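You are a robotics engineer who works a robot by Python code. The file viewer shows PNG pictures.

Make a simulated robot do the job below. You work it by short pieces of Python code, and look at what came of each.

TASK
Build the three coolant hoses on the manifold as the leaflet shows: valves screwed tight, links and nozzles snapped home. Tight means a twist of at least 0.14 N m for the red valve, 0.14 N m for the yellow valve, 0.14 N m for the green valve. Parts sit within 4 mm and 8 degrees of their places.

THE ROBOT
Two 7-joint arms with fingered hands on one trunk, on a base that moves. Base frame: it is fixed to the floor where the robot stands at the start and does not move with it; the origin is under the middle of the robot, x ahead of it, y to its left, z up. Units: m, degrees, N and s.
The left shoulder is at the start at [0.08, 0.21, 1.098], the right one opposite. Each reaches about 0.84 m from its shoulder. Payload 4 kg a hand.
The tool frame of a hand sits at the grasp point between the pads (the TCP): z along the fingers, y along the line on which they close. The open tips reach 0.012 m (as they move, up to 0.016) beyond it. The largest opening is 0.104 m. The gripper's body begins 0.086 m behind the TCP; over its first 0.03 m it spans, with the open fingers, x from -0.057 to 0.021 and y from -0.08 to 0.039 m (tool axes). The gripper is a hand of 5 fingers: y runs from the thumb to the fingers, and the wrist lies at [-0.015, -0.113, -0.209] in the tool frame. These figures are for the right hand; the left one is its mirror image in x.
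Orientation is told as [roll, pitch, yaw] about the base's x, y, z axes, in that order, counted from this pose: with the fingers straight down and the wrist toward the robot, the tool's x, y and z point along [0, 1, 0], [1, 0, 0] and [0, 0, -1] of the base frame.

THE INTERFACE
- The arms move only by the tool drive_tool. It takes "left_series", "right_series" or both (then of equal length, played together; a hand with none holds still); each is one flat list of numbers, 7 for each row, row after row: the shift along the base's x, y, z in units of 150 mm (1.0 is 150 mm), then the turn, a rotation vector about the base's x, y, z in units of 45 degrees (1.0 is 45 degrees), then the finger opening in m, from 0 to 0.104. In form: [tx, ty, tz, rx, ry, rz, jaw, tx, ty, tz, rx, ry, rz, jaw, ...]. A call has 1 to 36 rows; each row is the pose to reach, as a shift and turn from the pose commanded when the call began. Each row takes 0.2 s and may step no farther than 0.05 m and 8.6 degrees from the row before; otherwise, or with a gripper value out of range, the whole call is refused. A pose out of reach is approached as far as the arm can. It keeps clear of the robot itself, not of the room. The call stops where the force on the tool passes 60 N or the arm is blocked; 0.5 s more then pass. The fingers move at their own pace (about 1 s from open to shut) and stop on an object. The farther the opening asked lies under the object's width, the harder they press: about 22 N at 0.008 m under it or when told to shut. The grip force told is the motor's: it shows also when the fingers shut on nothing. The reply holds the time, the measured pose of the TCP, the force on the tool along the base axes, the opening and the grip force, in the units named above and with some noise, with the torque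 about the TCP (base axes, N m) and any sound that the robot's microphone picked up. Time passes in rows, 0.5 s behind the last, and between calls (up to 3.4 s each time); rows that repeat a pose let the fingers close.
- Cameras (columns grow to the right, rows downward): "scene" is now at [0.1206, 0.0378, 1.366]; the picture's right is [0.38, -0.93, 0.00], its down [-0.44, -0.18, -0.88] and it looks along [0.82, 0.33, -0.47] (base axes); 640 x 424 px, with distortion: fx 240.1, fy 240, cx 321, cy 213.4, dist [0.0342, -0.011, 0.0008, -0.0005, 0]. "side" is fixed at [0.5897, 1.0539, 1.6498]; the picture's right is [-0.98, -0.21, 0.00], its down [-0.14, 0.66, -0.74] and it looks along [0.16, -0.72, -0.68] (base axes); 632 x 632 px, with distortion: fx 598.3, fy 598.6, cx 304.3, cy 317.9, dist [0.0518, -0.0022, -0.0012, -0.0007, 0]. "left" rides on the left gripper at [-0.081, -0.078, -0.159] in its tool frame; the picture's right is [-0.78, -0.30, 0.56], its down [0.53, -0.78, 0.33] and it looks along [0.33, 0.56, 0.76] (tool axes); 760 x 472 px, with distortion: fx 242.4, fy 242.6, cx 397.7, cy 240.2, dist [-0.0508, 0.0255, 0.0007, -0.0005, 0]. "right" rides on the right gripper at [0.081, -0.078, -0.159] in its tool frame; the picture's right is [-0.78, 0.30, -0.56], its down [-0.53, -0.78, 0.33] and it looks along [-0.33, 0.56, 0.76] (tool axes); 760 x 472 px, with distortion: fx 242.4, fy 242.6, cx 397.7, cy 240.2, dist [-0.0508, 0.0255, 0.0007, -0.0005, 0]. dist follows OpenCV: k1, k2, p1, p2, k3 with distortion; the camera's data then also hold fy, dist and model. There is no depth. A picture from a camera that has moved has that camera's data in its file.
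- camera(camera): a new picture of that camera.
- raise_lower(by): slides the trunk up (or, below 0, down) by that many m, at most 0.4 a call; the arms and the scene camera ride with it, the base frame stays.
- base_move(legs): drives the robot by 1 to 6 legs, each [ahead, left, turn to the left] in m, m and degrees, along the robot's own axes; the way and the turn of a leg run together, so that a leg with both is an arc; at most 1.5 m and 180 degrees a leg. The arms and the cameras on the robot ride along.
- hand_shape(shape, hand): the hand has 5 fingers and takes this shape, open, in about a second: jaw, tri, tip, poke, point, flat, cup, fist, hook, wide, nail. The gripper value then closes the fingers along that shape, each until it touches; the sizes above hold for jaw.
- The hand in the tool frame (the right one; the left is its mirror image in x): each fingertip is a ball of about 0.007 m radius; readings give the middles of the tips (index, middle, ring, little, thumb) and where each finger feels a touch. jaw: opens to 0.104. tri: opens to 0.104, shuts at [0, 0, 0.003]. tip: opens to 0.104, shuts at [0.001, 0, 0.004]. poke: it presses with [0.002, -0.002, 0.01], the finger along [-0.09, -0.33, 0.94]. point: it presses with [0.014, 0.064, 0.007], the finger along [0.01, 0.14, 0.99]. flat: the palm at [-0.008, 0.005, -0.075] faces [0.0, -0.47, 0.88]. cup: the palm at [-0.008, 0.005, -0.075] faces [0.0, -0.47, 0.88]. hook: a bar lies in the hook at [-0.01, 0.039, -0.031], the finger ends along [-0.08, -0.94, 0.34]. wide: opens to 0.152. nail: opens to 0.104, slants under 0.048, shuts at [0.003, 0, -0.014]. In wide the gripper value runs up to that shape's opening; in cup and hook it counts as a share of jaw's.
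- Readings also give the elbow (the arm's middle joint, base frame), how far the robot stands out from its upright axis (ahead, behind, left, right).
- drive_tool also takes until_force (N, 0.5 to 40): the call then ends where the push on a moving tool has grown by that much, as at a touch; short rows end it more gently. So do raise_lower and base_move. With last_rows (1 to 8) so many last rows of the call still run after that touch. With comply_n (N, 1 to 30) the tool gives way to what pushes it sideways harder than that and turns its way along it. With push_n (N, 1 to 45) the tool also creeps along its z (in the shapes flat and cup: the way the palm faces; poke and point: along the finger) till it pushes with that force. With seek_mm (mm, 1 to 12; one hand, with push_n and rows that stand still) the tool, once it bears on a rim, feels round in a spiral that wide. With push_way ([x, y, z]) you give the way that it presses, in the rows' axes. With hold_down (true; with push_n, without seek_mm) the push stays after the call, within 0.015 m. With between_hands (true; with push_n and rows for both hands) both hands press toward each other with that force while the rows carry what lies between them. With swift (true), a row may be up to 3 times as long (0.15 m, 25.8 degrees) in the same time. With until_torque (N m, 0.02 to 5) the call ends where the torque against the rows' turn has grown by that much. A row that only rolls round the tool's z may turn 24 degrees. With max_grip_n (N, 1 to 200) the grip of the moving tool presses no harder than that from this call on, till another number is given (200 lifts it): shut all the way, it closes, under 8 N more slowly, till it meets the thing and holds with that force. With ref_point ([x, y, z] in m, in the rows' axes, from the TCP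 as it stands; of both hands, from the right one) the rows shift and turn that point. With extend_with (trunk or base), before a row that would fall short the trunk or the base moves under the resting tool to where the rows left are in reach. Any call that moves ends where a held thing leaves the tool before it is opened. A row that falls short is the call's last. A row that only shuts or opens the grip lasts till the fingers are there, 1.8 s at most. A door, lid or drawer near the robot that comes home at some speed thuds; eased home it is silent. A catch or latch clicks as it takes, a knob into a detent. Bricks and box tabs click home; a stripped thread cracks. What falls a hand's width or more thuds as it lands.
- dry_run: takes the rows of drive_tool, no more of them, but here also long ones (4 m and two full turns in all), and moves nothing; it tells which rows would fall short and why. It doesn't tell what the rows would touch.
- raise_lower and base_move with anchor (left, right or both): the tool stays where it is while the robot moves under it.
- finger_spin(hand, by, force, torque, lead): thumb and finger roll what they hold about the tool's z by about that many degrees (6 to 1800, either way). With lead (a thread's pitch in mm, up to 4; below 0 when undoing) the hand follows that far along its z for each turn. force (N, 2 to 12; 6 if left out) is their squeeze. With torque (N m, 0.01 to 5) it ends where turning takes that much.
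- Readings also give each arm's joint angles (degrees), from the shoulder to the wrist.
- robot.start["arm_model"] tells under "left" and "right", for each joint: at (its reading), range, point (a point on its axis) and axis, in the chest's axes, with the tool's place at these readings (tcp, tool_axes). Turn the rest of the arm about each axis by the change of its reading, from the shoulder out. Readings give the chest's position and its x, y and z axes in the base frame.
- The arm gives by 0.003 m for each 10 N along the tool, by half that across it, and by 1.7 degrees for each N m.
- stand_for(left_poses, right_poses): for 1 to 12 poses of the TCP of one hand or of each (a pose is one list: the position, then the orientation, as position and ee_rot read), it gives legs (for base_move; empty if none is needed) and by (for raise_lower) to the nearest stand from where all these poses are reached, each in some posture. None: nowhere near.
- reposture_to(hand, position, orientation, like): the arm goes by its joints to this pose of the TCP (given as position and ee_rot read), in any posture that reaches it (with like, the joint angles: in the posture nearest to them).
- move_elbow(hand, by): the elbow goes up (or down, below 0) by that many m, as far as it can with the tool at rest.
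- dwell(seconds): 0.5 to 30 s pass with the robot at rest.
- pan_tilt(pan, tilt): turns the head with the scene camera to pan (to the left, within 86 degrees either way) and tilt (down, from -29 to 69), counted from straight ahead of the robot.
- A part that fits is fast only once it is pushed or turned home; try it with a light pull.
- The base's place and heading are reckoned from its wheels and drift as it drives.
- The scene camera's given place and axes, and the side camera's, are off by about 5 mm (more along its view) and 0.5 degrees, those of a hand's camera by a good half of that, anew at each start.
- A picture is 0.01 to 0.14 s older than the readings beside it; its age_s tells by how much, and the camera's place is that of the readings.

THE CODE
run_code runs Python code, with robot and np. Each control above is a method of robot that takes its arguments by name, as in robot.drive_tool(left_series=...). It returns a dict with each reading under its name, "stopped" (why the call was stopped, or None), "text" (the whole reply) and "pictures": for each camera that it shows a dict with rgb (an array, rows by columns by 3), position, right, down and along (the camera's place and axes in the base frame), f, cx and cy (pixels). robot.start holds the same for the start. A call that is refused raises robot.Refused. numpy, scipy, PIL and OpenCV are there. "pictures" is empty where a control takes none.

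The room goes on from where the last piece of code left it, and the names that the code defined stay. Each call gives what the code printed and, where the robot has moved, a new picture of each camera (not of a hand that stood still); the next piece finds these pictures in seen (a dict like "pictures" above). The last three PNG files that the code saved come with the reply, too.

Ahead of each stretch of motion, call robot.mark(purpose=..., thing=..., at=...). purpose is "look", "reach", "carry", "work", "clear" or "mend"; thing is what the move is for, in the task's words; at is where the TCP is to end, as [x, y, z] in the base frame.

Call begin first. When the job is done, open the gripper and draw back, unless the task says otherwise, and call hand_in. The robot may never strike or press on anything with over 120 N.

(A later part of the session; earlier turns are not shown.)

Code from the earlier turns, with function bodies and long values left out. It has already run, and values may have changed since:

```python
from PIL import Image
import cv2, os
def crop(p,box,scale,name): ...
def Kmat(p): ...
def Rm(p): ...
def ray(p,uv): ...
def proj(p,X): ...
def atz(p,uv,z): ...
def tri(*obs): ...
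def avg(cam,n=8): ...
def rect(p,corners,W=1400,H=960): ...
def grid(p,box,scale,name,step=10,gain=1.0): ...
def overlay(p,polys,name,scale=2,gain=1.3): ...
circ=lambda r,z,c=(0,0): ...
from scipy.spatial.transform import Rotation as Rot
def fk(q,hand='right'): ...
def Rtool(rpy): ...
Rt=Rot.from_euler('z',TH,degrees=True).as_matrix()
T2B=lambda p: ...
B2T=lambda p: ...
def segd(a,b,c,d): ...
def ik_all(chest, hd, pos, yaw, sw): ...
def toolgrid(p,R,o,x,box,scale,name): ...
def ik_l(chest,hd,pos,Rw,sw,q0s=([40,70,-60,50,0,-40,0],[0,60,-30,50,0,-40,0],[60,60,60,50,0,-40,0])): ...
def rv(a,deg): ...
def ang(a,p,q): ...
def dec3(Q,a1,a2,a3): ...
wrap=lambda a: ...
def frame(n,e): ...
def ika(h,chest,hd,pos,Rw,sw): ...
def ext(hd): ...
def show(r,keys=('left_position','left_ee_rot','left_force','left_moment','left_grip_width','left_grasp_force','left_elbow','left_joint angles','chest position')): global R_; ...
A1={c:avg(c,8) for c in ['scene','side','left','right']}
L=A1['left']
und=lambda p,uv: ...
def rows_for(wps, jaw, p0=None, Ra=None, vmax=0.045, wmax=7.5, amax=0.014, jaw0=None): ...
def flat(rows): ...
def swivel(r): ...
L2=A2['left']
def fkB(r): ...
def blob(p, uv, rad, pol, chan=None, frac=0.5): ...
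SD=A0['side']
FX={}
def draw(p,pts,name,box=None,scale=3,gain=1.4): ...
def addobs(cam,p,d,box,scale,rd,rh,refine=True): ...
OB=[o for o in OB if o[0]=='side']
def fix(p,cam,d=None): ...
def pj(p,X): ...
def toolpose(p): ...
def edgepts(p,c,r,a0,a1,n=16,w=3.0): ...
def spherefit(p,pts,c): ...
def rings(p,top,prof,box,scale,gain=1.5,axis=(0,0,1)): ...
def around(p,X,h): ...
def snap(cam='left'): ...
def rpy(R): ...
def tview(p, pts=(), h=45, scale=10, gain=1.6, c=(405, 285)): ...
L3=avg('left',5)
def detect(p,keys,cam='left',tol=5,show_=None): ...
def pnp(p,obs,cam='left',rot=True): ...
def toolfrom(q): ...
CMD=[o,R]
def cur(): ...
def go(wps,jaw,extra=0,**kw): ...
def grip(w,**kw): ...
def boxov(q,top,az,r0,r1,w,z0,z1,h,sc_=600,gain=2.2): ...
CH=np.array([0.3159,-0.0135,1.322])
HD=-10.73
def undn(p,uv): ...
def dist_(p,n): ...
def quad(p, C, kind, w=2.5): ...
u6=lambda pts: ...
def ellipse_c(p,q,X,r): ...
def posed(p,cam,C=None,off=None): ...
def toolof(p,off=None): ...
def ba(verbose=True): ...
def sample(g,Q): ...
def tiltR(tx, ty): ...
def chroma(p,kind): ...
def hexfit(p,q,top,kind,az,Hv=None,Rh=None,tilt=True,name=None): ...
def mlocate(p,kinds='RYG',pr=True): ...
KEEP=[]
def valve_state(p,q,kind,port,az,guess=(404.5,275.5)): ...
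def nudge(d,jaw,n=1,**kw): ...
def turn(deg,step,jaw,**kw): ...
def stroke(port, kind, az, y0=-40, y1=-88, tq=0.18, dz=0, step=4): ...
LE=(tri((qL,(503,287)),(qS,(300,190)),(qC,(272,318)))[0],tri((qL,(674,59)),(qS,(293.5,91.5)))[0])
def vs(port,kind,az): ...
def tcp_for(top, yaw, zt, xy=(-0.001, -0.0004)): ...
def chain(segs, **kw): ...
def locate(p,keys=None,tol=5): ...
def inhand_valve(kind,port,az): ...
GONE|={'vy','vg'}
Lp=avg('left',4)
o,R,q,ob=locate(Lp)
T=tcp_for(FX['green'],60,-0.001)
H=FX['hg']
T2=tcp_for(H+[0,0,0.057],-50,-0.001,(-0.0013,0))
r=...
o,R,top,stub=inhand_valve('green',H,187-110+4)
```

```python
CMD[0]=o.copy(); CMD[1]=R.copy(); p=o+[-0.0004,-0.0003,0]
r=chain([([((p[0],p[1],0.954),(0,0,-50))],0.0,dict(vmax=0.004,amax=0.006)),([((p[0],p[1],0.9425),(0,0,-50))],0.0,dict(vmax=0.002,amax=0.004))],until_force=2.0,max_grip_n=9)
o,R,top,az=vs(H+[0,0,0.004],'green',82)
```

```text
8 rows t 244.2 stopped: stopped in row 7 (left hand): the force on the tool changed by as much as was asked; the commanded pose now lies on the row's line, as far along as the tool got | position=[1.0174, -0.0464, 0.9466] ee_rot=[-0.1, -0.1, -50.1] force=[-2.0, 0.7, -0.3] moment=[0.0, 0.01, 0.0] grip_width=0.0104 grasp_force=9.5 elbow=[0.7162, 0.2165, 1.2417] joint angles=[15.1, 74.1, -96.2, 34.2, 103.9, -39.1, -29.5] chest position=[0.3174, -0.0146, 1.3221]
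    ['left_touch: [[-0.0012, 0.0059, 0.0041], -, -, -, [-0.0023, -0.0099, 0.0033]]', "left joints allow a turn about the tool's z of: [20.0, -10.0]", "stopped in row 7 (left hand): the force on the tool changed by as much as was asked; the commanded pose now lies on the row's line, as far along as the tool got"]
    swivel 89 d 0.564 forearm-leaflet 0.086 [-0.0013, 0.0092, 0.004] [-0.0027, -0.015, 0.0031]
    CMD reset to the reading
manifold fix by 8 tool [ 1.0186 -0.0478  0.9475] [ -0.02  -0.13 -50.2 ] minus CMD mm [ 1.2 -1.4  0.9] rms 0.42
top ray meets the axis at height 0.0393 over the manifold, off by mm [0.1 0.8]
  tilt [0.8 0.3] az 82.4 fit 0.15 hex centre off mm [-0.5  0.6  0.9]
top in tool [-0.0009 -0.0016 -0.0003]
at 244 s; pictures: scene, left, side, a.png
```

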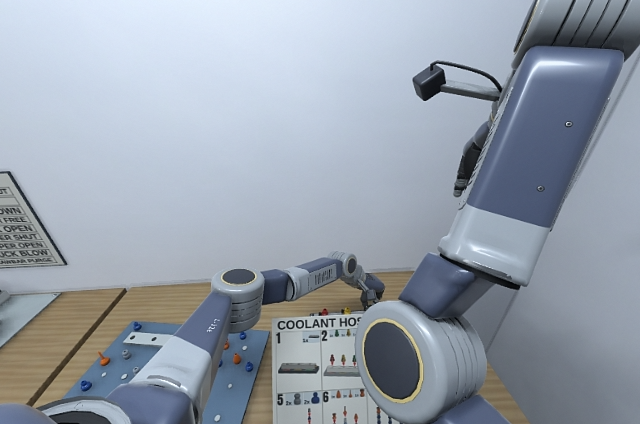

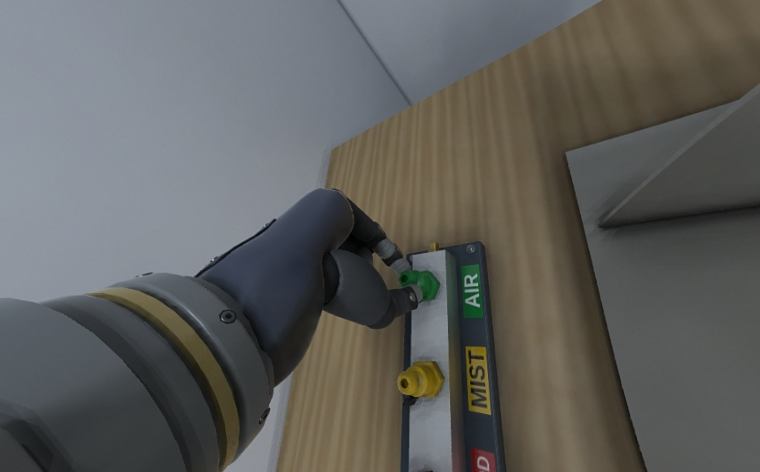

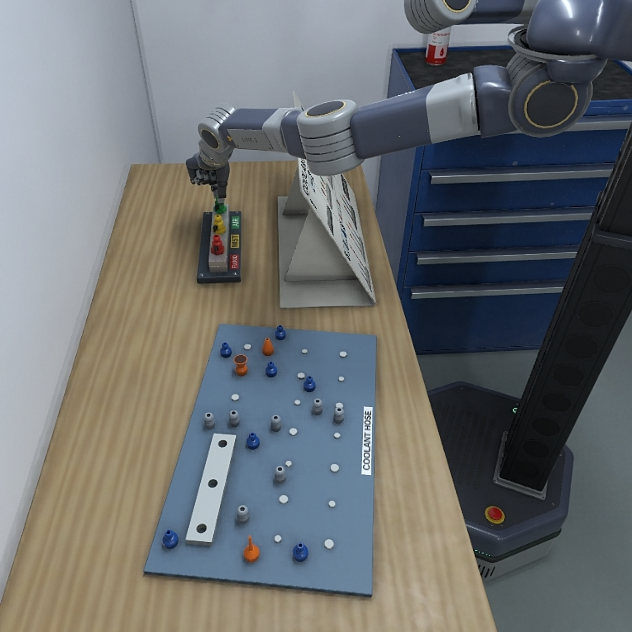

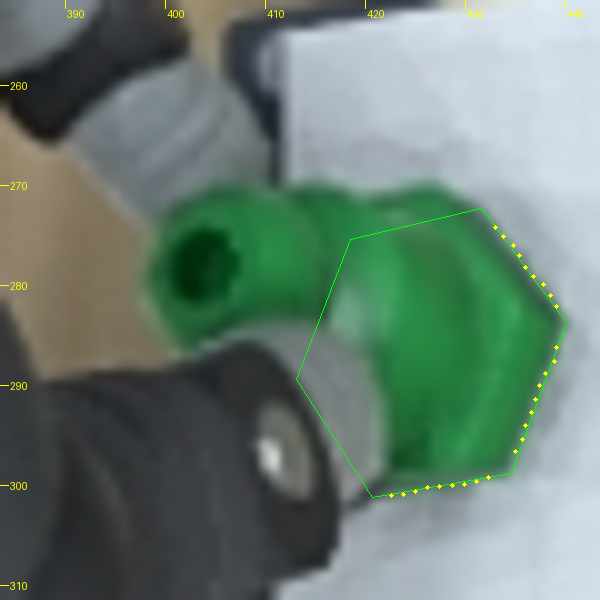

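```python
CMD[0]=o.copy(); CMD[1]=R.copy()
robot.mark(purpose='work',thing='green valve',at=list(H+[0,0,0.039]))
r=nudge([-0.0009,0.0007,-0.0007],0.0,max_grip_n=11)
r=robot.finger_spin(hand='left',by=420,force=10,lead=2.6); show(r); print(r['left_fingertips'],swivel(r))
o,R,top,az=vs(H,'green',82-375+360)
Image.fromarray(tview(KEEP[-1],[])).save('b.png')
```

```text
t 244.9 stopped: None | position=[1.0169, -0.0464, 0.9467] ee_rot=[0.0, -0.2, -50.1] force=[-1.5, 0.1, 1.4] moment=[0.0, 0.0, 0.0] grip_width=0.0087 grasp_force=10.9 elbow=[0.7166, 0.2186, 1.2446] joint angles=[15.3, 74.1, -96.3, 34.6, 103.8, -39.0, -29.2] chest position=[0.3174, -0.0147, 1.3221]
    ['left_touch: [[-0.0017, 0.0068, 0.0035], -, -, -, [-0.0015, -0.011, 0.0034]]', "left joints allow a turn about the tool's z of: [20.0, -10.0]"]
t 271.2 stopped: None | position=[1.0183, -0.0439, 0.9455] ee_rot=[0.0, -0.2, -50.1] force=[0.6, 0.4, -0.2] moment=[0.01, -0.03, 0.01] grip_width=0.0192 grasp_force=0.1 elbow=[0.7162, 0.2199, 1.2398] joint angles=[15.2, 73.9, -96.1, 34.3, 103.8, -39.0, -29.5] chest position=[0.3178, -0.0149, 1.3221]
    ['fingers rolled: 418.0', 'strokes: 13']
[[-0.0027, 0.0146, 0.004], [0.0077, -0.0028, -0.0514], [0.0247, -0.0052, -0.0591], [0.0373, -0.0072, -0.065], [0.0009, -0.0194, 0.0033]] swivel 90 d 0.564 forearm-leaflet 0.085
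manifold fix by 8 tool [ 1.0187 -0.0474  0.9461] [  0.02  -0.18 -50.19] minus CMD mm [ 1.  -0.3 -0.7] rms 0.36
top ray meets the axis at height 0.0411 over the manifold, off by mm [0.1 0.6]
  tilt [0.7 0.3] az 60.1 fit 0.10 hex centre off mm [-0.4  0.4  2.7]
top in tool [-0.0014 -0.0012  0.0005]
at 271 s; pictures: scene, left, side, a.png, b.png
```

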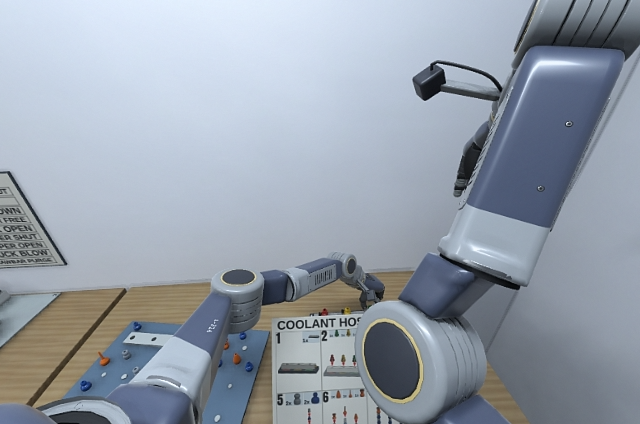

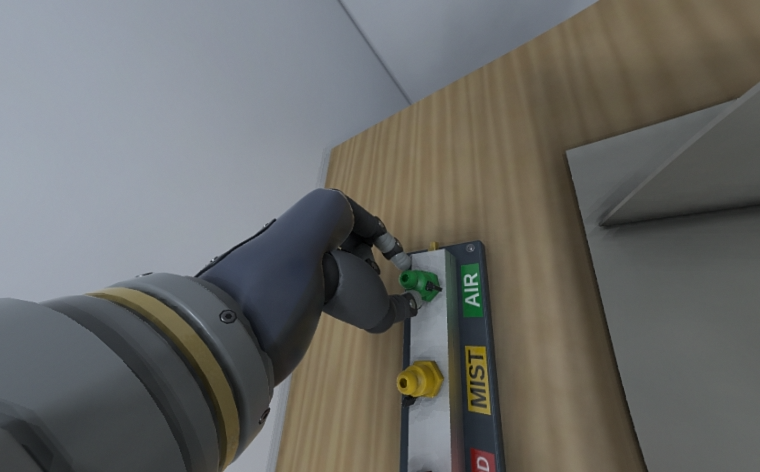

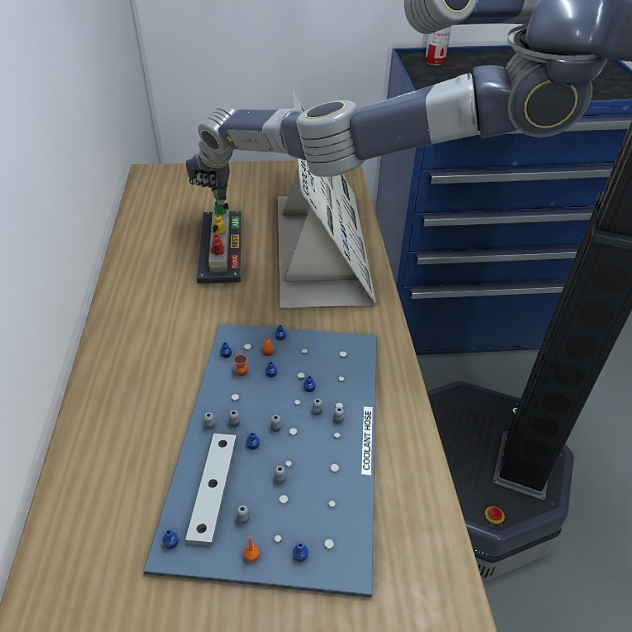

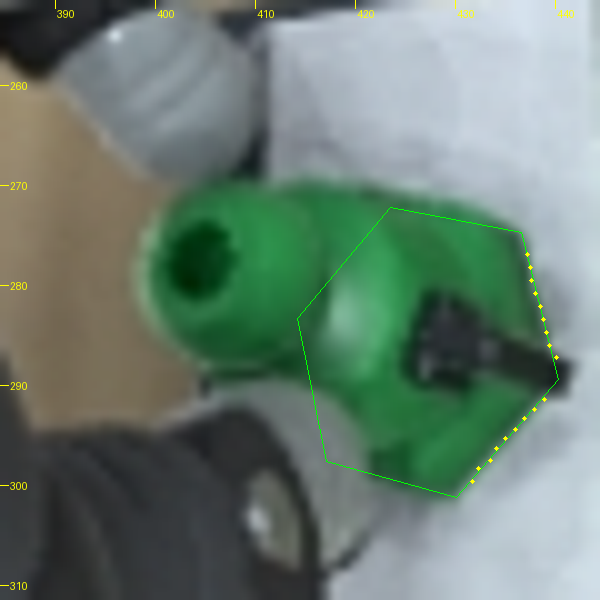

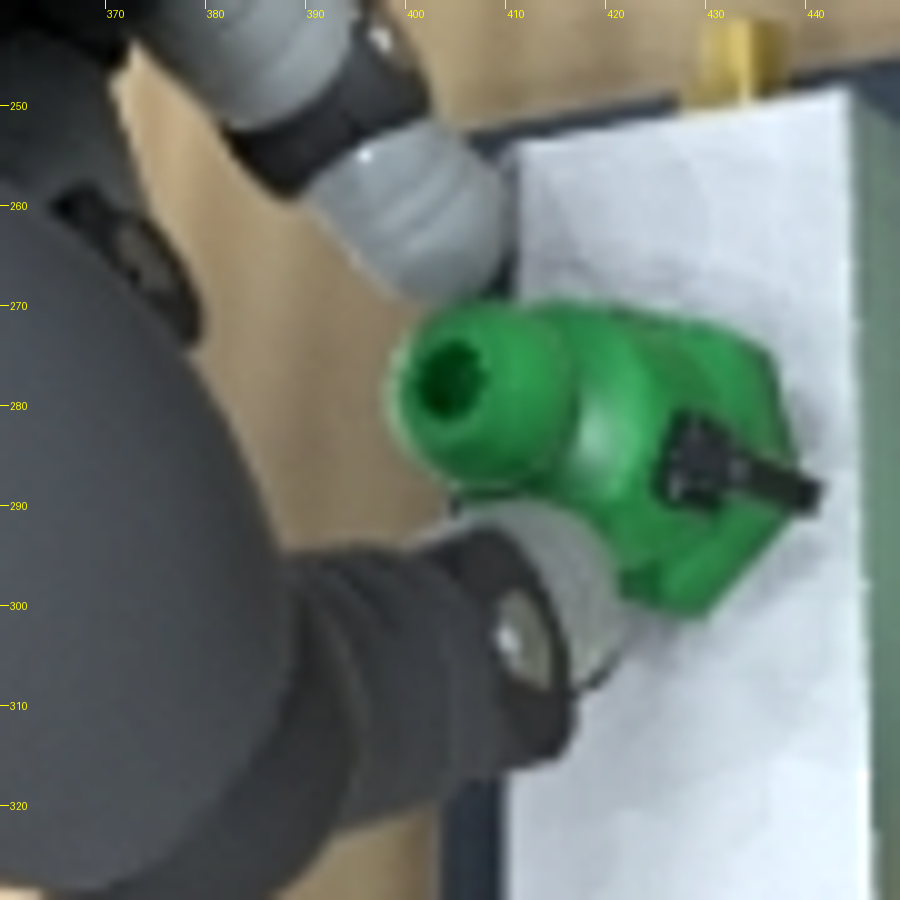

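```python
CMD[0]=o.copy(); CMD[1]=R.copy()
r=nudge(R@np.array([-0.0004,-0.0008,0.0017]),0.0,max_grip_n=12)
r=robot.finger_spin(hand='left',by=520,force=11,lead=2.6); show(r); print(r['left_fingertips'],swivel(r))
o,R,top,az=vs(H,'green',103)
Image.fromarray(tview(KEEP[-1],[])).save('b.png')
```

```text
t 272.0 stopped: None | position=[1.0182, -0.0455, 0.9433] ee_rot=[0.0, -0.2, -50.1] force=[1.6, 0.6, 0.9] moment=[0.03, 0.05, -0.02] grip_width=0.0114 grasp_force=12.3 elbow=[0.7184, 0.2186, 1.2399] joint angles=[15.4, 73.7, -96.1, 34.5, 103.6, -38.8, -29.4] chest position=[0.3184, -0.0145, 1.3214]
    ['left_touch: [[-0.0007, 0.0056, 0.0031], -, -, -, [-0.0006, -0.0088, 0.0028]]', "left joints allow a turn about the tool's z of: [20.0, -10.0]"]
t 308.0 stopped: the wrist has no room to roll | position=[1.0184, -0.045, 0.9428] ee_rot=[-0.2, 0.0, -50.1] force=[1.0, -0.2, -0.8] moment=[-0.02, -0.02, 0.02] grip_width=0.0109 grasp_force=11.0 elbow=[0.7184, 0.2177, 1.239] joint angles=[15.2, 73.6, -95.7, 34.2, 103.1, -39.0, -29.4] chest position=[0.3183, -0.0143, 1.3214]
    ['left_touch: [[-0.0019, 0.0056, 0.0043], -, -, -, [-0.0025, -0.0095, 0.0017]]', 'fingers rolled: 447.0', 'strokes: 15', 'stopped: the wrist has no room to roll']
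[[-0.0019, 0.0108, 0.0044], [0.0093, -0.0019, -0.0595], [0.0245, -0.0051, -0.0649], [0.0374, -0.005, -0.0706], [-0.0001, -0.0145, 0.0023]] swivel 89 d 0.565 forearm-leaflet 0.084
manifold fix by 8 tool [ 1.0185 -0.0467  0.9438] [ -0.04  -0.05 -50.14] minus CMD mm [ 0.6  0.3 -0.6] rms 0.39
top ray meets the axis at height 0.0396 over the manifold, off by mm [0.1 0.6]
  tilt [0.9 0.3] az 102.3 fit 0.08 hex centre off mm [-0.5  0.4  1.2]
top in tool [-0.0016 -0.0006 -0.0003]
at 308 s; pictures: scene, left, side, a.png, b.png
```

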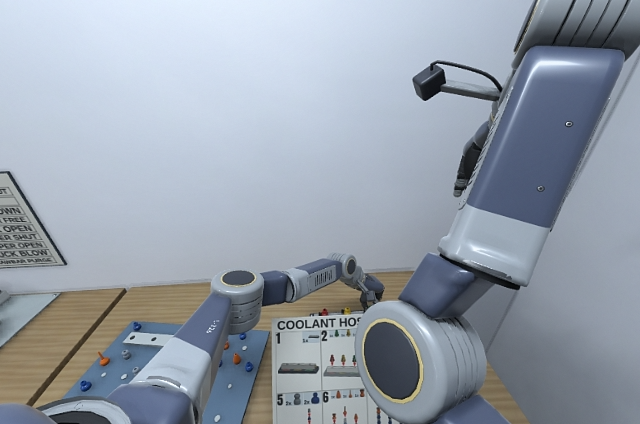

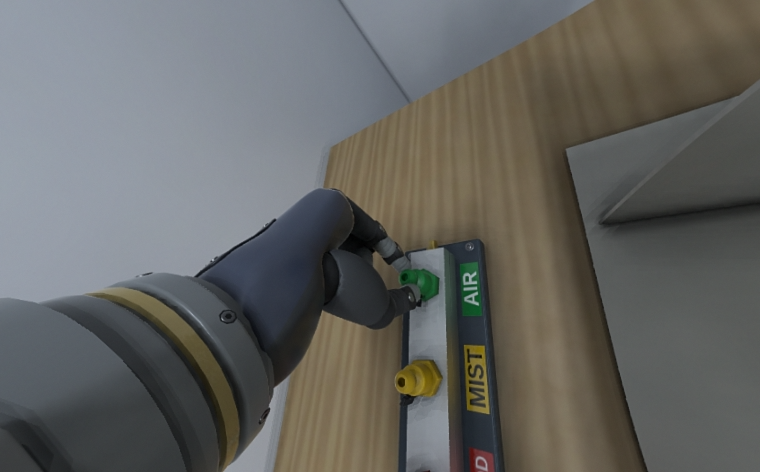

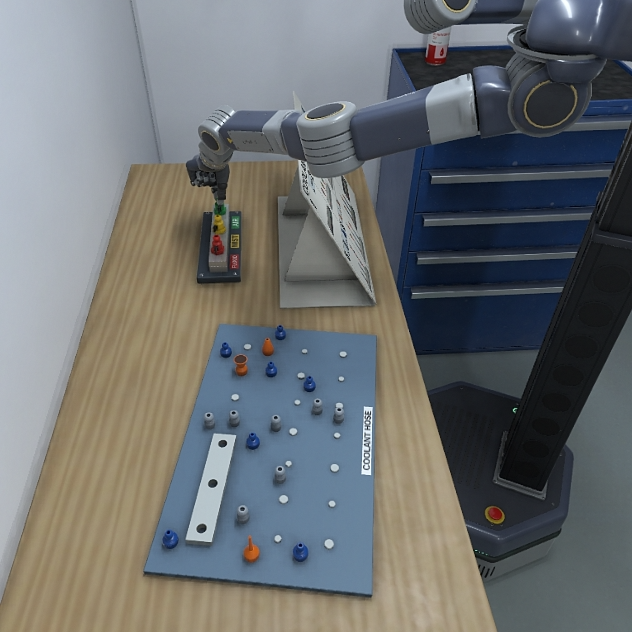

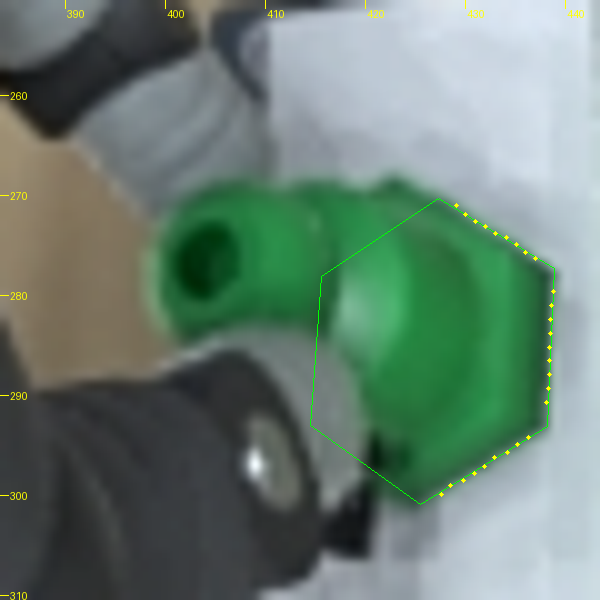

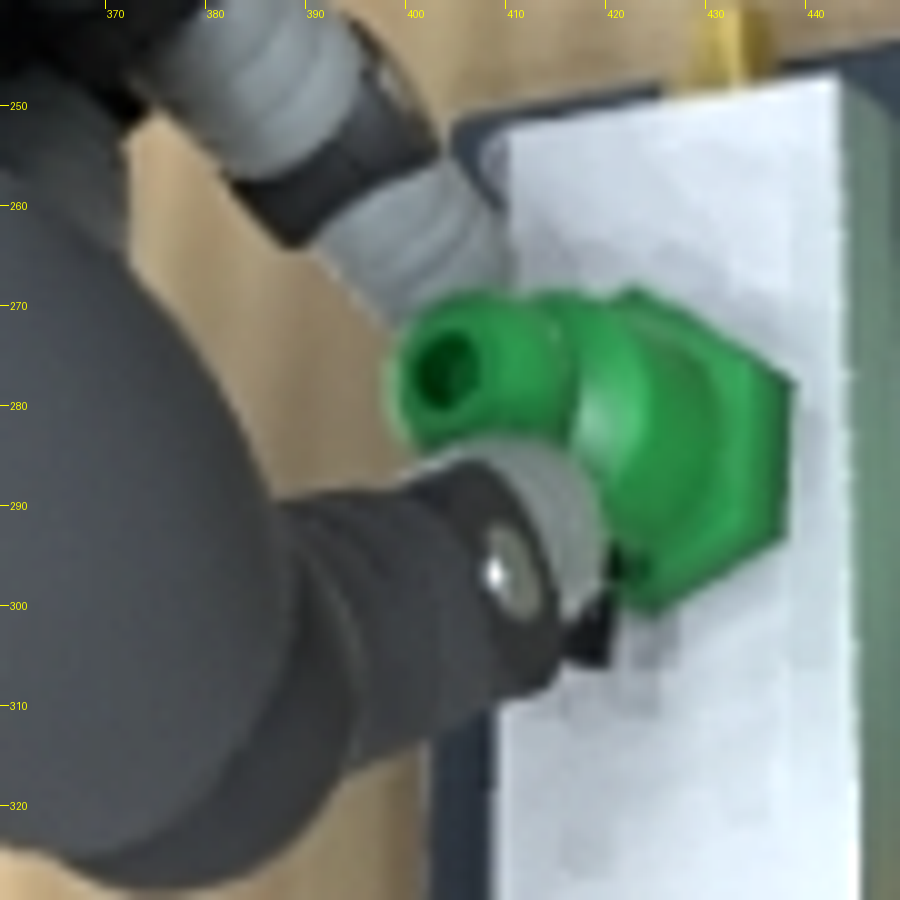

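```python
CMD[0]=o.copy(); CMD[1]=R.copy()
T=tcp_for(H+[0,0.0004,0.040],-37,-0.0183,(-0.0009,0))
print([ika('left',CH,HD,T,Rtool([0,0,-37]),sw)['cl'] for sw in (75,85,95)])
robot.mark(purpose='work',thing='green valve',at=list(T))
r=chain([(None,0.042,{}),([((T[0],T[1],0.943),(0,0,-38)),(T,(0,0,-37))],0.04,dict(vmax=0.02,wmax=8))])
Lb=avg('left',4); o,R,q,ob=mlocate(Lb); print('axis in tool',R.T@(H+[0,0.0004,0.019]-o)); Image.fromarray(tview(Lb)).save('a.png')
print(robot.dry_run(left_series=flat([[0,0,0,0,0,-2.5*(i+1)/45,0.04] for i in range(14)]))['text'])
```

```text
[np.float64(0.07798178679465004), np.float64(0.07015106888414266), np.float64(0.06067965992208911)]
5 rows t 310.2 stopped: None | position=[1.0175, -0.0449, 0.9257] ee_rot=[-0.1, -0.1, -36.8] force=[0.2, -0.1, -0.4] moment=[0.02, 0.0, -0.02] grip_width=0.0417 grasp_force=0.1 elbow=[0.7154, 0.2159, 1.2446] joint angles=[15.2, 74.5, -104.8, 39.2, 91.8, -31.5, -0.6] chest position=[0.3183, -0.0144, 1.3214]
    ["left joints allow a turn about the tool's z of: [0.0, 0.0]"]
    swivel 82 d 0.554 forearm-leaflet 0.072 [-0.0008, 0.0273, 0.0041] [0.0001, -0.0274, 0.003]
manifold fix by 8 tool [ 1.0177 -0.0475  0.9261] [ -0.1   -0.   -36.83] minus CMD mm [ 0.4 -0.7 -0.1] rms 0.33
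axis in tool [-0.0006 -0.0007  0.0026]
every row is in reach
left fingertips at the last pose, as now bent (base frame): [[1.025, -0.071, 0.922], [1.023, -0.039, 0.973], [1.038, -0.031, 0.981], [1.048, -0.026, 0.988], [1.007, -0.018, 0.923]]
at 310 s; pictures: scene, left, side, a.png
```

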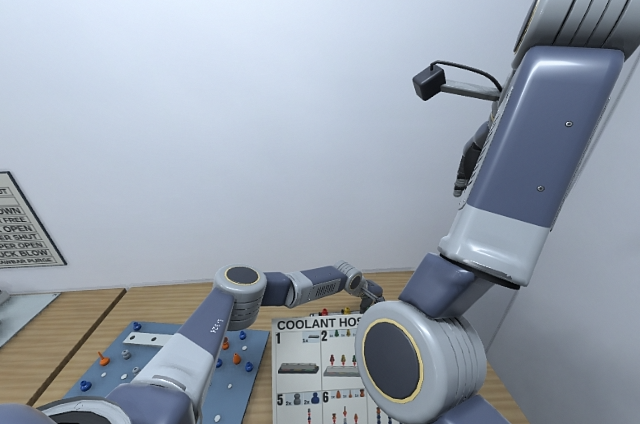

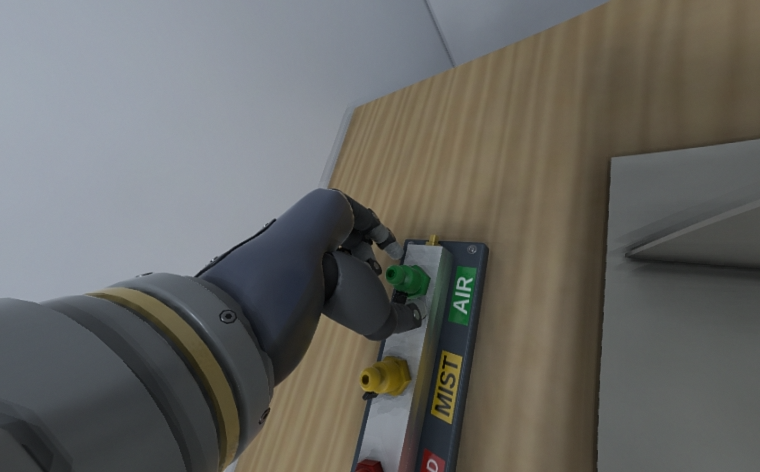

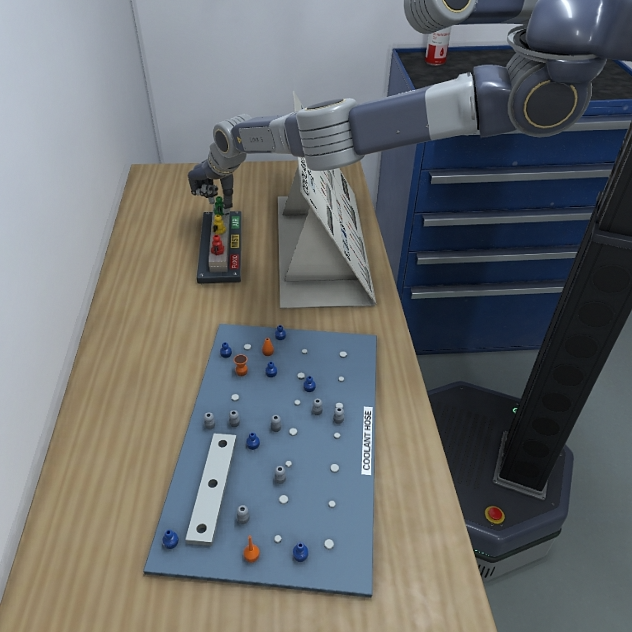

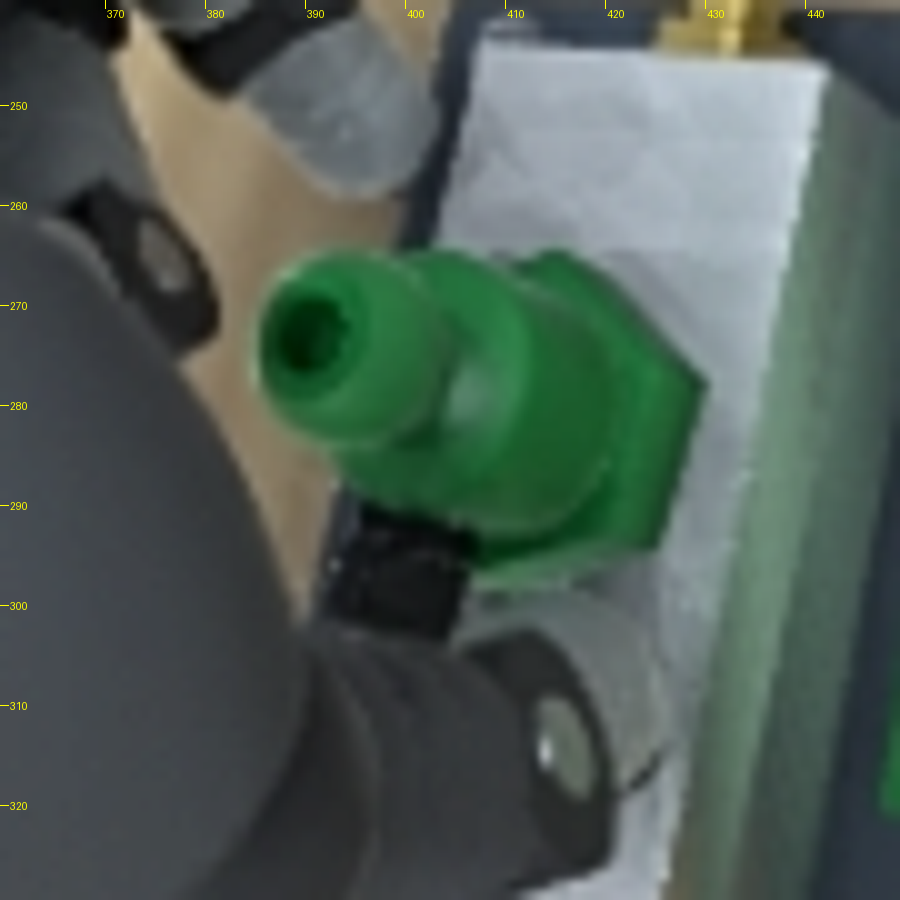

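```python
CMD[0]=o.copy(); CMD[1]=R.copy()
r=grip(0.0,max_grip_n=200)
r=turn(-32,2.5,0.0,until_torque=0.2)
o,R,top,az=vs(H,'green',89)
```

```text
t 311.9 stopped: None | position=[1.0174, -0.0447, 0.9255] ee_rot=[-0.1, -0.1, -36.8] force=[1.1, 1.2, 0.6] moment=[-0.02, -0.1, 0.02] grip_width=0.0175 grasp_force=22.1 elbow=[0.7178, 0.2192, 1.2468] joint angles=[15.3, 74.5, -104.9, 39.3, 91.7, -31.5, -0.5] chest position=[0.3183, -0.0144, 1.3214]
    ['left_touch: [[-0.0012, 0.0104, 0.0051], -, -, -, [0.0004, -0.0112, 0.003]]', "left joints allow a turn about the tool's z of: [0.0, 0.0]"]
    [-0.002, 0.0131, 0.0044] [-0.0013, -0.0163, 0.0027]
t 316.7 stopped: None | position=[1.0174, -0.046, 0.9244] ee_rot=[-0.2, -0.1, -68.3] force=[-2.6, 0.3, 3.0] moment=[-0.02, 0.0, 0.28] grip_width=0.0152 grasp_force=21.8 elbow=[0.713, 0.1583, 1.2202] joint angles=[4.0, 71.0, -78.9, 8.7, 112.5, -54.3, -69.6] chest position=[0.318, -0.0143, 1.3214]
    ['left_touch: [[-0.0005, 0.01, 0.0038], -, -, -, [-0.0012, -0.0124, 0.0027]]', "left joints allow a turn about the tool's z of: [0.0, -20.0]"]
    [-0.0017, 0.0124, 0.0037] [-0.0024, -0.0164, 0.0033] swivel 103 d 0.598 forearm-leaflet 0.067
manifold fix by 8 tool [ 1.0177 -0.0473  0.9256] [ -0.1   -0.09 -68.4 ] minus CMD mm [ 0.   0.2 -0.5] rms 0.31
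top ray meets the axis at height 0.0394 over the manifold, off by mm [0.4 0.8]
  tilt [ 1.8 -0.2] az 84.2 fit 0.15 hex centre off mm [-0.8  1.   1. ]
top in tool [-0.0004 -0.0003 -0.0183]
at 317 s; pictures: scene, left, side, a.png
```

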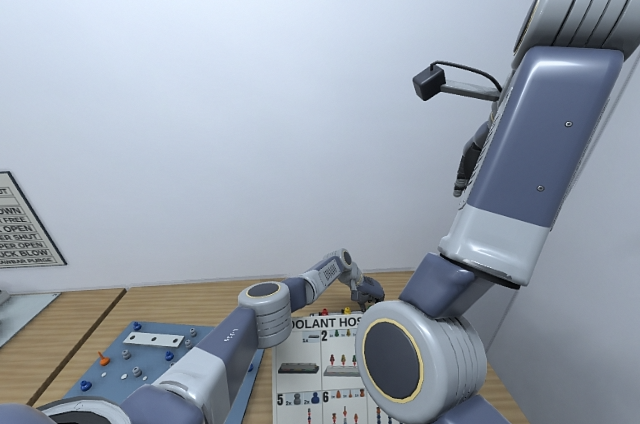

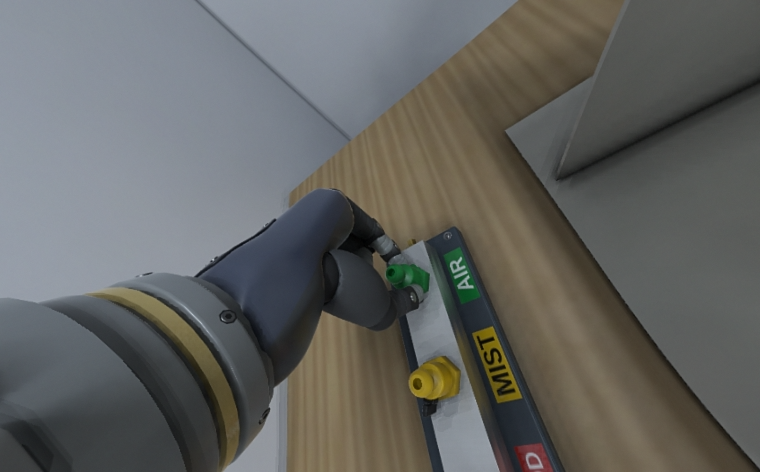

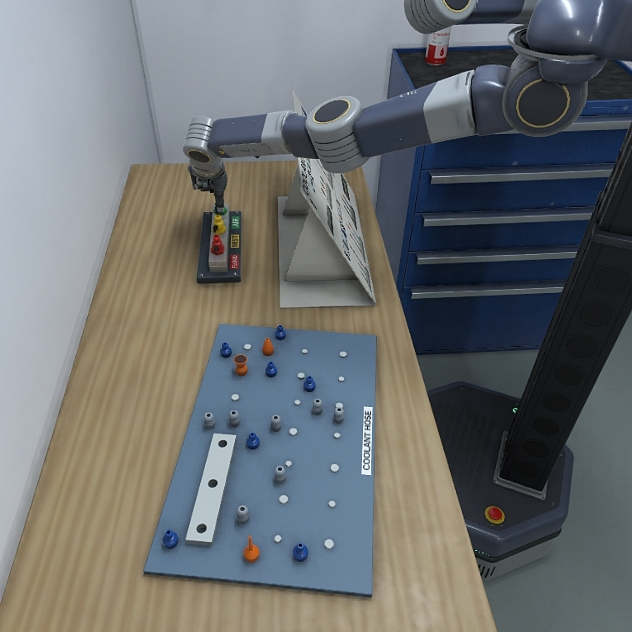

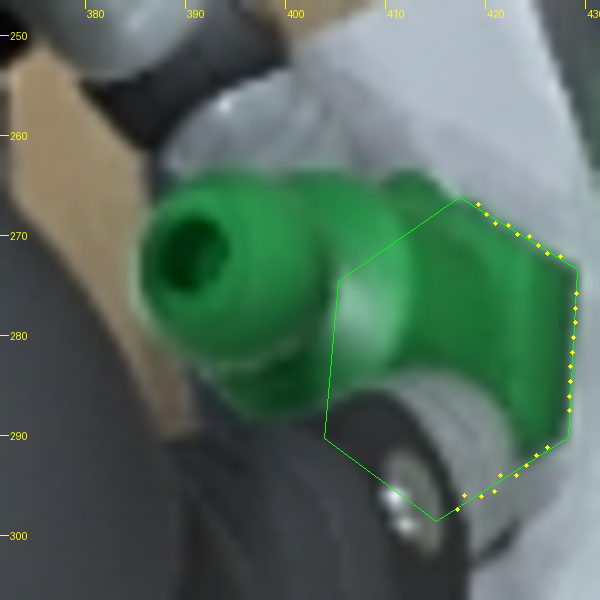

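```python
FX['vg']=np.r_[H[:2]+[0.0001,0.0006],H[2]+0.040]; CMD[0]=o.copy(); CMD[1]=R.copy()
def ortho(p,q,top,H0=-0.036,H1=0.008,W=0.018,sc_=12000,gain=1.6):
    # picture resampled on the vertical plane through the part's axis that faces the camera
    v=q['position']-top; el=np.degrees(np.arctan2(v[2],np.hypot(v[0],v[1]))); e=np.array([-v[1],v[0],0]); e/=np.linalg.norm(e)
    s,z=np.meshgrid(np.arange(-W,W,1/sc_),np.arange(H1,H0,-1/sc_)); X=top+s[...,None]*e+z[...,None]*np.array([0,0,1.])
    uv=pj(q,X.reshape(-1,3)).reshape(*s.shape,2); im=np.clip(sample(p['f32'].astype('f4'),uv)*gain,0,255).astype('u1')
    for zz in np.arange(np.ceil(H0/.005)*.005,H1,0.005):
        y=int((H1-zz)*sc_); cv2.line(im,(0,y),(12,y),(255,255,0),1); cv2.putText(im,'%d'%round(zz*1000),(14,y+4),0,.4,(255,255,0),1)
    for ss in np.arange(-.015,.0151,.005): x=int((ss+W)*sc_); cv2.line(im,(x,0),(x,10),(255,255,0),1)
    cv2.putText(im,'el %.0f'%el,(60,25),0,.5,(0,255,0),1); return im
ims=[ortho(p,posed(p,c),FX[k],-0.046,0.012,sc_=10000) for p,c,k in ((Lp,'left','b7'),(L3,'left','g7'),(SD,'side','b2'),(SD,'side','g4'))]
ims2=[ortho(p,posed(p,c),FX[k],-0.046,0.012,sc_=10000) for p,c,k in ((L3,'left','b1'),(L2,'left','b7'),(L3,'left','g6'),(SD,'side','b7'))]
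Image.fromarray(np.vstack([np.hstack(ims),np.hstack(ims2)])).save('a.png')
qS=fix(SD,'side'); qL=posed(L,'left')
print('tray corners',tri((qS,(219.5,324)),(qL,(463.3,283.2))),tri((qS,(376.3,335.2)),(qL,(559,380.5))))
```

```text
tray corners (array([0.9158, 0.2725, 0.8674]), [0.0003, 0.0003]) (array([0.6188, 0.2371, 0.8681]), [0.001, 0.001])
at 317 s; pictures: a.png
```

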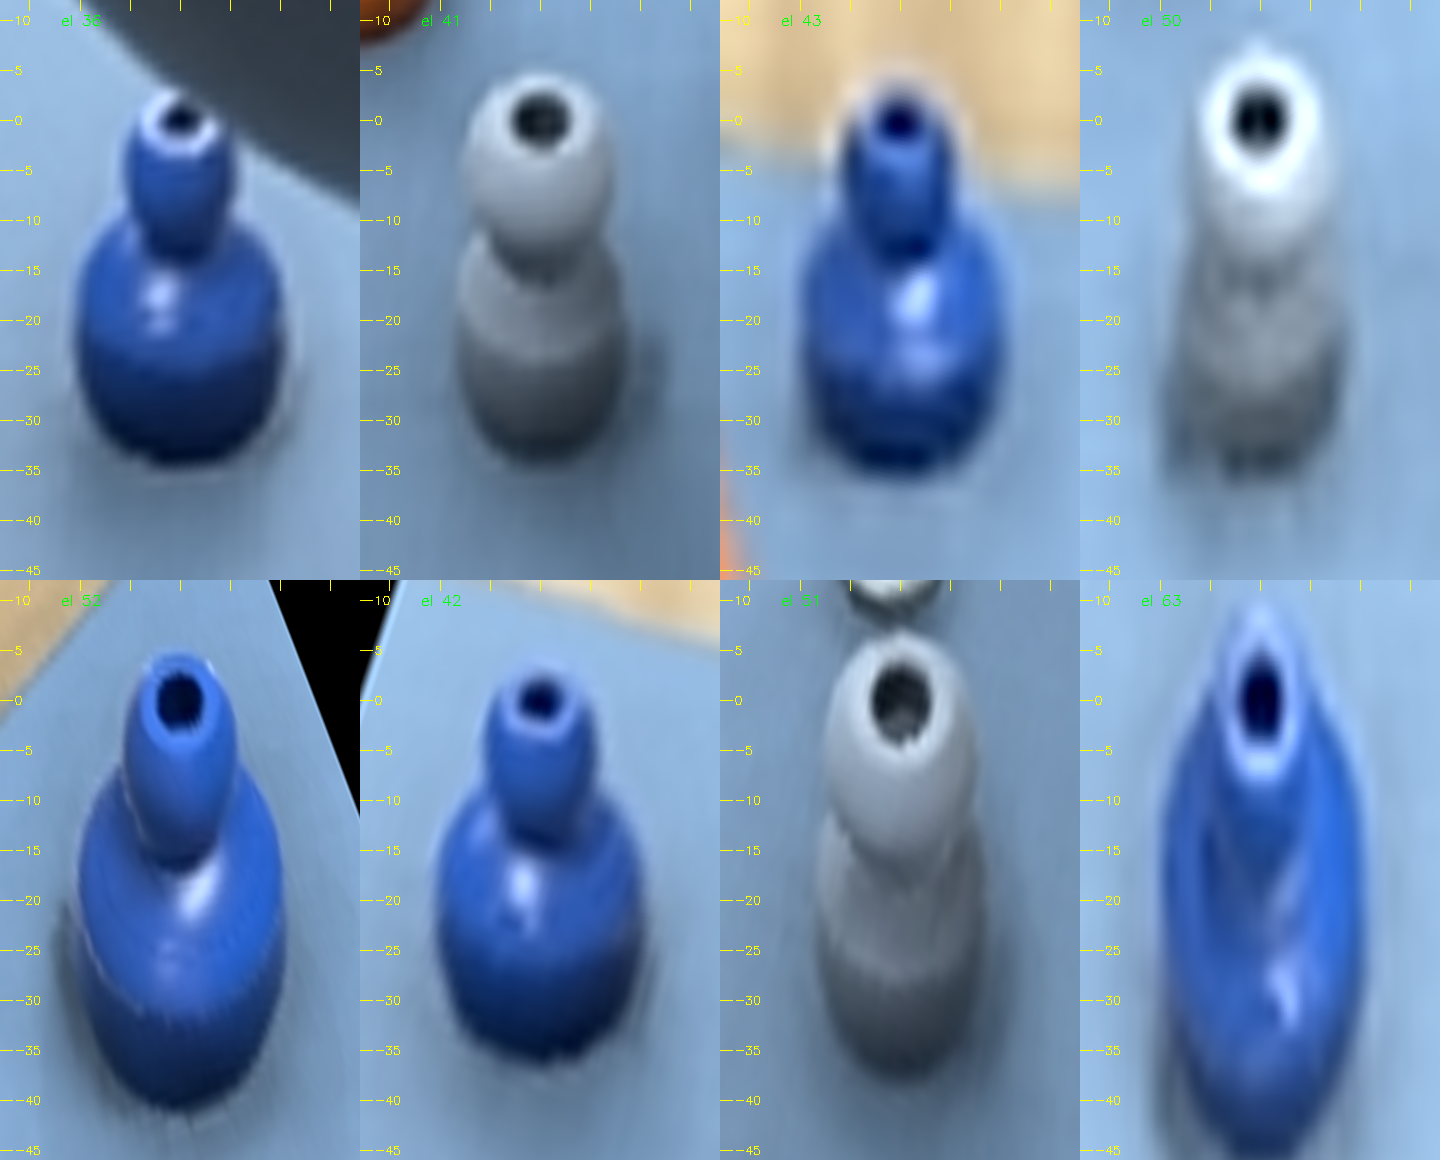

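```python
print(B2T(LE[0]),B2T(LE[1]),B2T(atz(qS,(280,307),0.866)),B2T(atz(qS,(375,304),0.864)))
POLY=np.array([(0.653,0.86),(0.800,1.128),(0.85,0.866)]); VL,VR=-0.035,-0.475
def dleaf(X):
    X=np.atleast_2d(X)@Rt; Pq=X[:,[0,2]]; d=np.full(len(X),9.); ins=np.ones(len(X),bool)
    for i in range(3):
        a,b=POLY[i],POLY[(i+1)%3]; e=b-a; tt=np.clip((Pq-a)@e/(e@e),0,1); d=np.minimum(d,np.linalg.norm(Pq-a-tt[:,None]*e,axis=1)); ins&=(e[0]*(Pq[:,1]-a[1])-e[1]*(Pq[:,0]-a[0]))<=0
    d[ins]=0; return np.hypot(d,np.maximum(0,np.maximum(X[:,1]-VL,VR-X[:,1])))
def clear_pose(pos,R,sws=(70,100)):
    out={}
    for nm,pt,r in (('cam',(-0.085,-0.082,-0.168),0.03),('bracket',(-0.04,-0.09,-0.18),0.025),('flange',(0.015,-0.07,-0.15),0.04),('palm',(0.015,-0.01,-0.1),0.045),('tcp',(0,0,0),0.03)):
        out[nm]=dleaf(pos+R@np.array(pt))[0]-r
    mg=99
    for sw in sws:
        x=ika('left',CH,HD,pos,R,sw)
        if x is None: out['reach']=-1; continue
        s=np.linspace(0,1,12)[:,None]; out['fore%d'%sw]=(dleaf(x['el']+(x['w']-x['el'])*s)-0.042).min(); out['elb%d'%sw]=dleaf(x['el'])[0]-0.058; mg=min(mg,x['mg'])
    k=min(out,key=out.get); return round(float(out[k]),3),k,int(mg)
def check(wps,p0=None,Ra=None):
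    if p0 is None: p0,Ra=cur()
    rows=rows_for(wps,0,p0,Ra); res=[clear_pose(p0+np.array(x[:3])*.15,Rot.from_rotvec(np.array(x[3:6])*45,degrees=True).as_matrix()@Ra) for x in rows]
    i=int(np.argmin([x[0] for x in res])); return 'rows %d least clearance %s at row %d, least joint margin %d'%(len(rows),res[i][:2],i,min(x[2] for x in res))
# nozzles
q2=posed(L2,'left'); q3=posed(L3,'left')
print('flare',tri((q2,(617.8,258.5)),(qS,(240.3,358.8)),(q3,(656.3,206.7))))
print('cone',tri((qS,(267,338.5)),(qL,(468.3,327.7)),(fix(A1['scene'],'scene'),(235.5,353.7))))
print('needle',tri((qS,(249.4,535.6)),(q2,(320.8,389.8)),(qL,(375.6,434))))
FX['flare']=tri((q2,(617.8,258.5)),(qS,(240.3,358.8)),(q3,(656.3,206.7)))[0]; FX['cone']=tri((qS,(267,338.5)),(qL,(468.3,327.7)),(fix(A1['scene'],'scene'),(235.5,353.7)))[0]; FX['needle']=tri((qS,(249.4,535.6)),(q2,(320.8,389.8)),(qL,(375.6,434)))[0]
names=['b%d'%i for i in range(1,8)]+['g%d'%i for i in range(1,8)]+['flare','cone','needle']
for k in names:
    nb=sorted([(np.linalg.norm((FX[j]-FX[k])[:2]),j) for j in names if j!=k])[:2]
    print(k,FX[k].round(3),[(j,int(d*1000),int(np.degrees(np.arctan2(*(FX[j]-FX[k])[1::-1])))) for d,j in nb],{y:clear_pose(np.r_[FX[k][:2],0.892],Rtool([0,0,y]),(85,))[::2] for y in (-45,-20,5,30,55)})
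```

```text
[ 0.7971 -0.0393  1.1251] [ 0.7869 -0.4613  1.1219] [ 0.8377 -0.0364  0.866 ] [ 0.6472 -0.0371  0.864 ]
flare (array([0.8383, 0.3831, 0.9021]), [0.0004, 0.0003, 0.0003])
cone (array([0.8057, 0.3257, 0.9033]), [0.0001, 0.0003, 0.0003])
needle (array([0.7285, 0.6974, 0.919 ]), [0.0001, 0.0012, 0.0012])
b1 [0.879 0.347 0.896] [('flare', 53, 138), ('cone', 76, -163)] {-45: (0.126, 31), -20: (0.075, 25), 5: (0.035, 26), 30: (0.041, 31), 55: (0.034, 33)}
b2 [0.794 0.281 0.896] [('cone', 46, 75), ('b3', 93, 94)] {-45: (0.055, 17), -20: (0.043, 13), 5: (-0.006, 17), 30: (-0.03, 21), 55: (-0.025, 24)}
b3 [0.787 0.375 0.896] [('flare', 52, 9), ('cone', 52, -68)] {-45: (0.147, 12), -20: (0.127, 6), 5: (0.079, 6), 30: (0.045, 11), 55: (0.039, 22)}
b4 [0.714 0.393 0.896] [('g4', 52, 116), ('b3', 74, -14)] {-45: (0.184, -1), -20: (0.177, -8), 5: (0.127, -10), 30: (0.085, -5), 55: (0.067, 5)}
b5 [0.776 0.527 0.896] [('g3', 47, -124), ('g2', 52, -39)] {-45: (0.299, 21), -20: (0.276, 9), 5: (0.228, 3), 30: (0.195, 3), 55: (0.189, 9)}
b6 [0.841 0.704 0.896] [('g7', 101, -148), ('needle', 112, -176)] {-45: (-1.0, 99), -20: (-1.0, 99), 5: (-1.0, 99), 30: (-1.0, 99), 55: (0.265, 3)}
b7 [0.664 0.684 0.896] [('needle', 65, 11), ('g7', 95, -20)] {-45: (-1.0, 99), -20: (-1.0, 99), 5: (0.411, 3), 30: (0.376, -4), 55: (0.36, -4)}
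g1 [0.854 0.506 0.896] [('g2', 39, -161), ('b5', 80, 165)] {-45: (0.267, 10), -20: (0.236, 24), 5: (0.193, 18), 30: (0.172, 19), 55: (0.185, 25)}
g2 [0.817 0.493 0.896] [('g1', 39, 18), ('b5', 52, 140)] {-45: (0.262, 25), -20: (0.232, 15), 5: (0.185, 10), 30: (0.157, 11), 55: (0.161, 18)}
g3 [0.749 0.488 0.896] [('b5', 47, 55), ('g2', 68, 4)] {-45: (0.266, 10), -20: (0.246, 1), 5: (0.198, -3), 30: (0.164, -2), 55: (0.151, 4)}
g4 [0.691 0.44  0.896] [('g5', 38, 165), ('b4', 52, -63)] {-45: (0.236, -4), -20: (0.229, -12), 5: (0.179, -16), 30: (0.137, -14), 55: (0.119, -5)}
g5 [0.654 0.45  0.896] [('g4', 38, -14), ('b4', 83, -43)] {-45: (0.256, -10), -20: (0.256, -19), 5: (0.207, -24), 30: (0.163, -23), 55: (0.139, -14)}
g6 [0.719 0.578 0.896] [('b5', 76, -41), ('g7', 81, 64)] {-45: (0.357, 18), -20: (0.341, 4), 5: (0.293, -3), 30: (0.258, -5), 55: (0.244, -1)}
g7 [0.754 0.651 0.896] [('needle', 53, 118), ('g6', 81, -115)] {-45: (-1.0, 99), -20: (-1.0, 99), 5: (0.353, 13), 30: (0.32, 7), 55: (0.313, 8)}
flare [0.838 0.383 0.902] [('b3', 52, -170), ('b1', 53, -41)] {-45: (0.153, 23), -20: (0.12, 16), 5: (0.073, 16), 30: (0.049, 21), 55: (0.07, 30)}
cone [0.806 0.326 0.903] [('b2', 46, -104), ('b3', 52, 111)] {-45: (0.096, 17), -20: (0.075, 12), 5: (0.027, 14), 30: (-0.008, 21), 55: (0.011, 26)}
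needle [0.728 0.697 0.919] [('g7', 53, -61), ('b7', 65, -168)] {-45: (-1.0, 99), -20: (-1.0, 99), 5: (-1.0, 99), 30: (0.371, 9), 55: (0.361, 8)}
at 317 s; pictures: none, as the robot has not moved
```

```python
o=CMD[0].copy()
robot.mark(purpose='clear',thing='green valve',at=[o[0],o[1],0.965])
r=chain([(None,0.038,{}),([((o[0],o[1],0.962),(0,0,-58))],0.038,dict(vmax=0.02))])
T=tcp_for(FX['b2'],-45,-0.0037)
wp=[((0.995,0.02,0.995),(0,0,-54)),((0.93,0.20,0.99),(0,0,-50)),((0.81,0.278,0.955),(0,0,-45)),((T[0],T[1],0.925),(0,0,-45)),(T,(0,0,-45))]
print(check(wp))
robot.mark(purpose='reach',thing='blue link',at=list(T))
r=chain([(wp,0.032,dict(amax=0.012))])
GONE|={'flare','cone','needle'}
Lp=avg('left',4); o,R,q,ob=locate(Lp); print('top in tool',R.T@(FX['b2']-o),'b2' in ob)
Image.fromarray(tview(Lp,[FX['b2']])).save('a.png')
```

```text
4 rows t 318.9 stopped: None | position=[1.016, -0.0456, 0.9619] ee_rot=[0.0, 0.1, -58.5] force=[-0.6, -0.3, -0.5] moment=[0.03, -0.02, 0.04] grip_width=0.0397 grasp_force=0.0 elbow=[0.7164, 0.2156, 1.2425] joint angles=[14.5, 74.7, -91.1, 31.0, 107.6, -46.1, -42.8] chest position=[0.3167, -0.0151, 1.3203]
    ["left joints allow a turn about the tool's z of: [10.0, -20.0]"]
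    swivel 92 d 0.571 forearm-leaflet 0.095 [-0.0004, 0.0255, 0.0045] [-0.0009, -0.0266, 0.0027]
rows 14 least clearance (0.018, 'cam') at row 7, least joint margin 12
15 rows t 323.0 stopped: None | position=[0.7921, 0.2835, 0.8929] ee_rot=[-0.3, 0.3, -45.6] force=[0.2, -0.2, 0.4] moment=[-0.01, 0.0, -0.01] grip_width=0.0321 grasp_force=0.0 elbow=[0.4521, 0.4523, 1.2102] joint angles=[92.5, 66.4, -111.9, 85.3, 96.9, -40.0, -51.6] chest position=[0.3154, -0.0137, 1.3219]
    ["left joints allow a turn about the tool's z of: [140.0, -10.0]"]
    swivel 91 d 0.418 forearm-leaflet 0.200 [-0.0007, 0.0227, 0.0037] [0.0004, -0.0238, 0.0019]
tray fix by 5 bad {'b2': 1.0} tool [0.793  0.2829 0.8926] [  0.04   0.27 -45.49] minus CMD mm [-1.9  1.2  0.2] rms 0.17
top in tool [-0.0005  0.0018 -0.0035] False
at 323 s; pictures: scene, left, side, a.png
```

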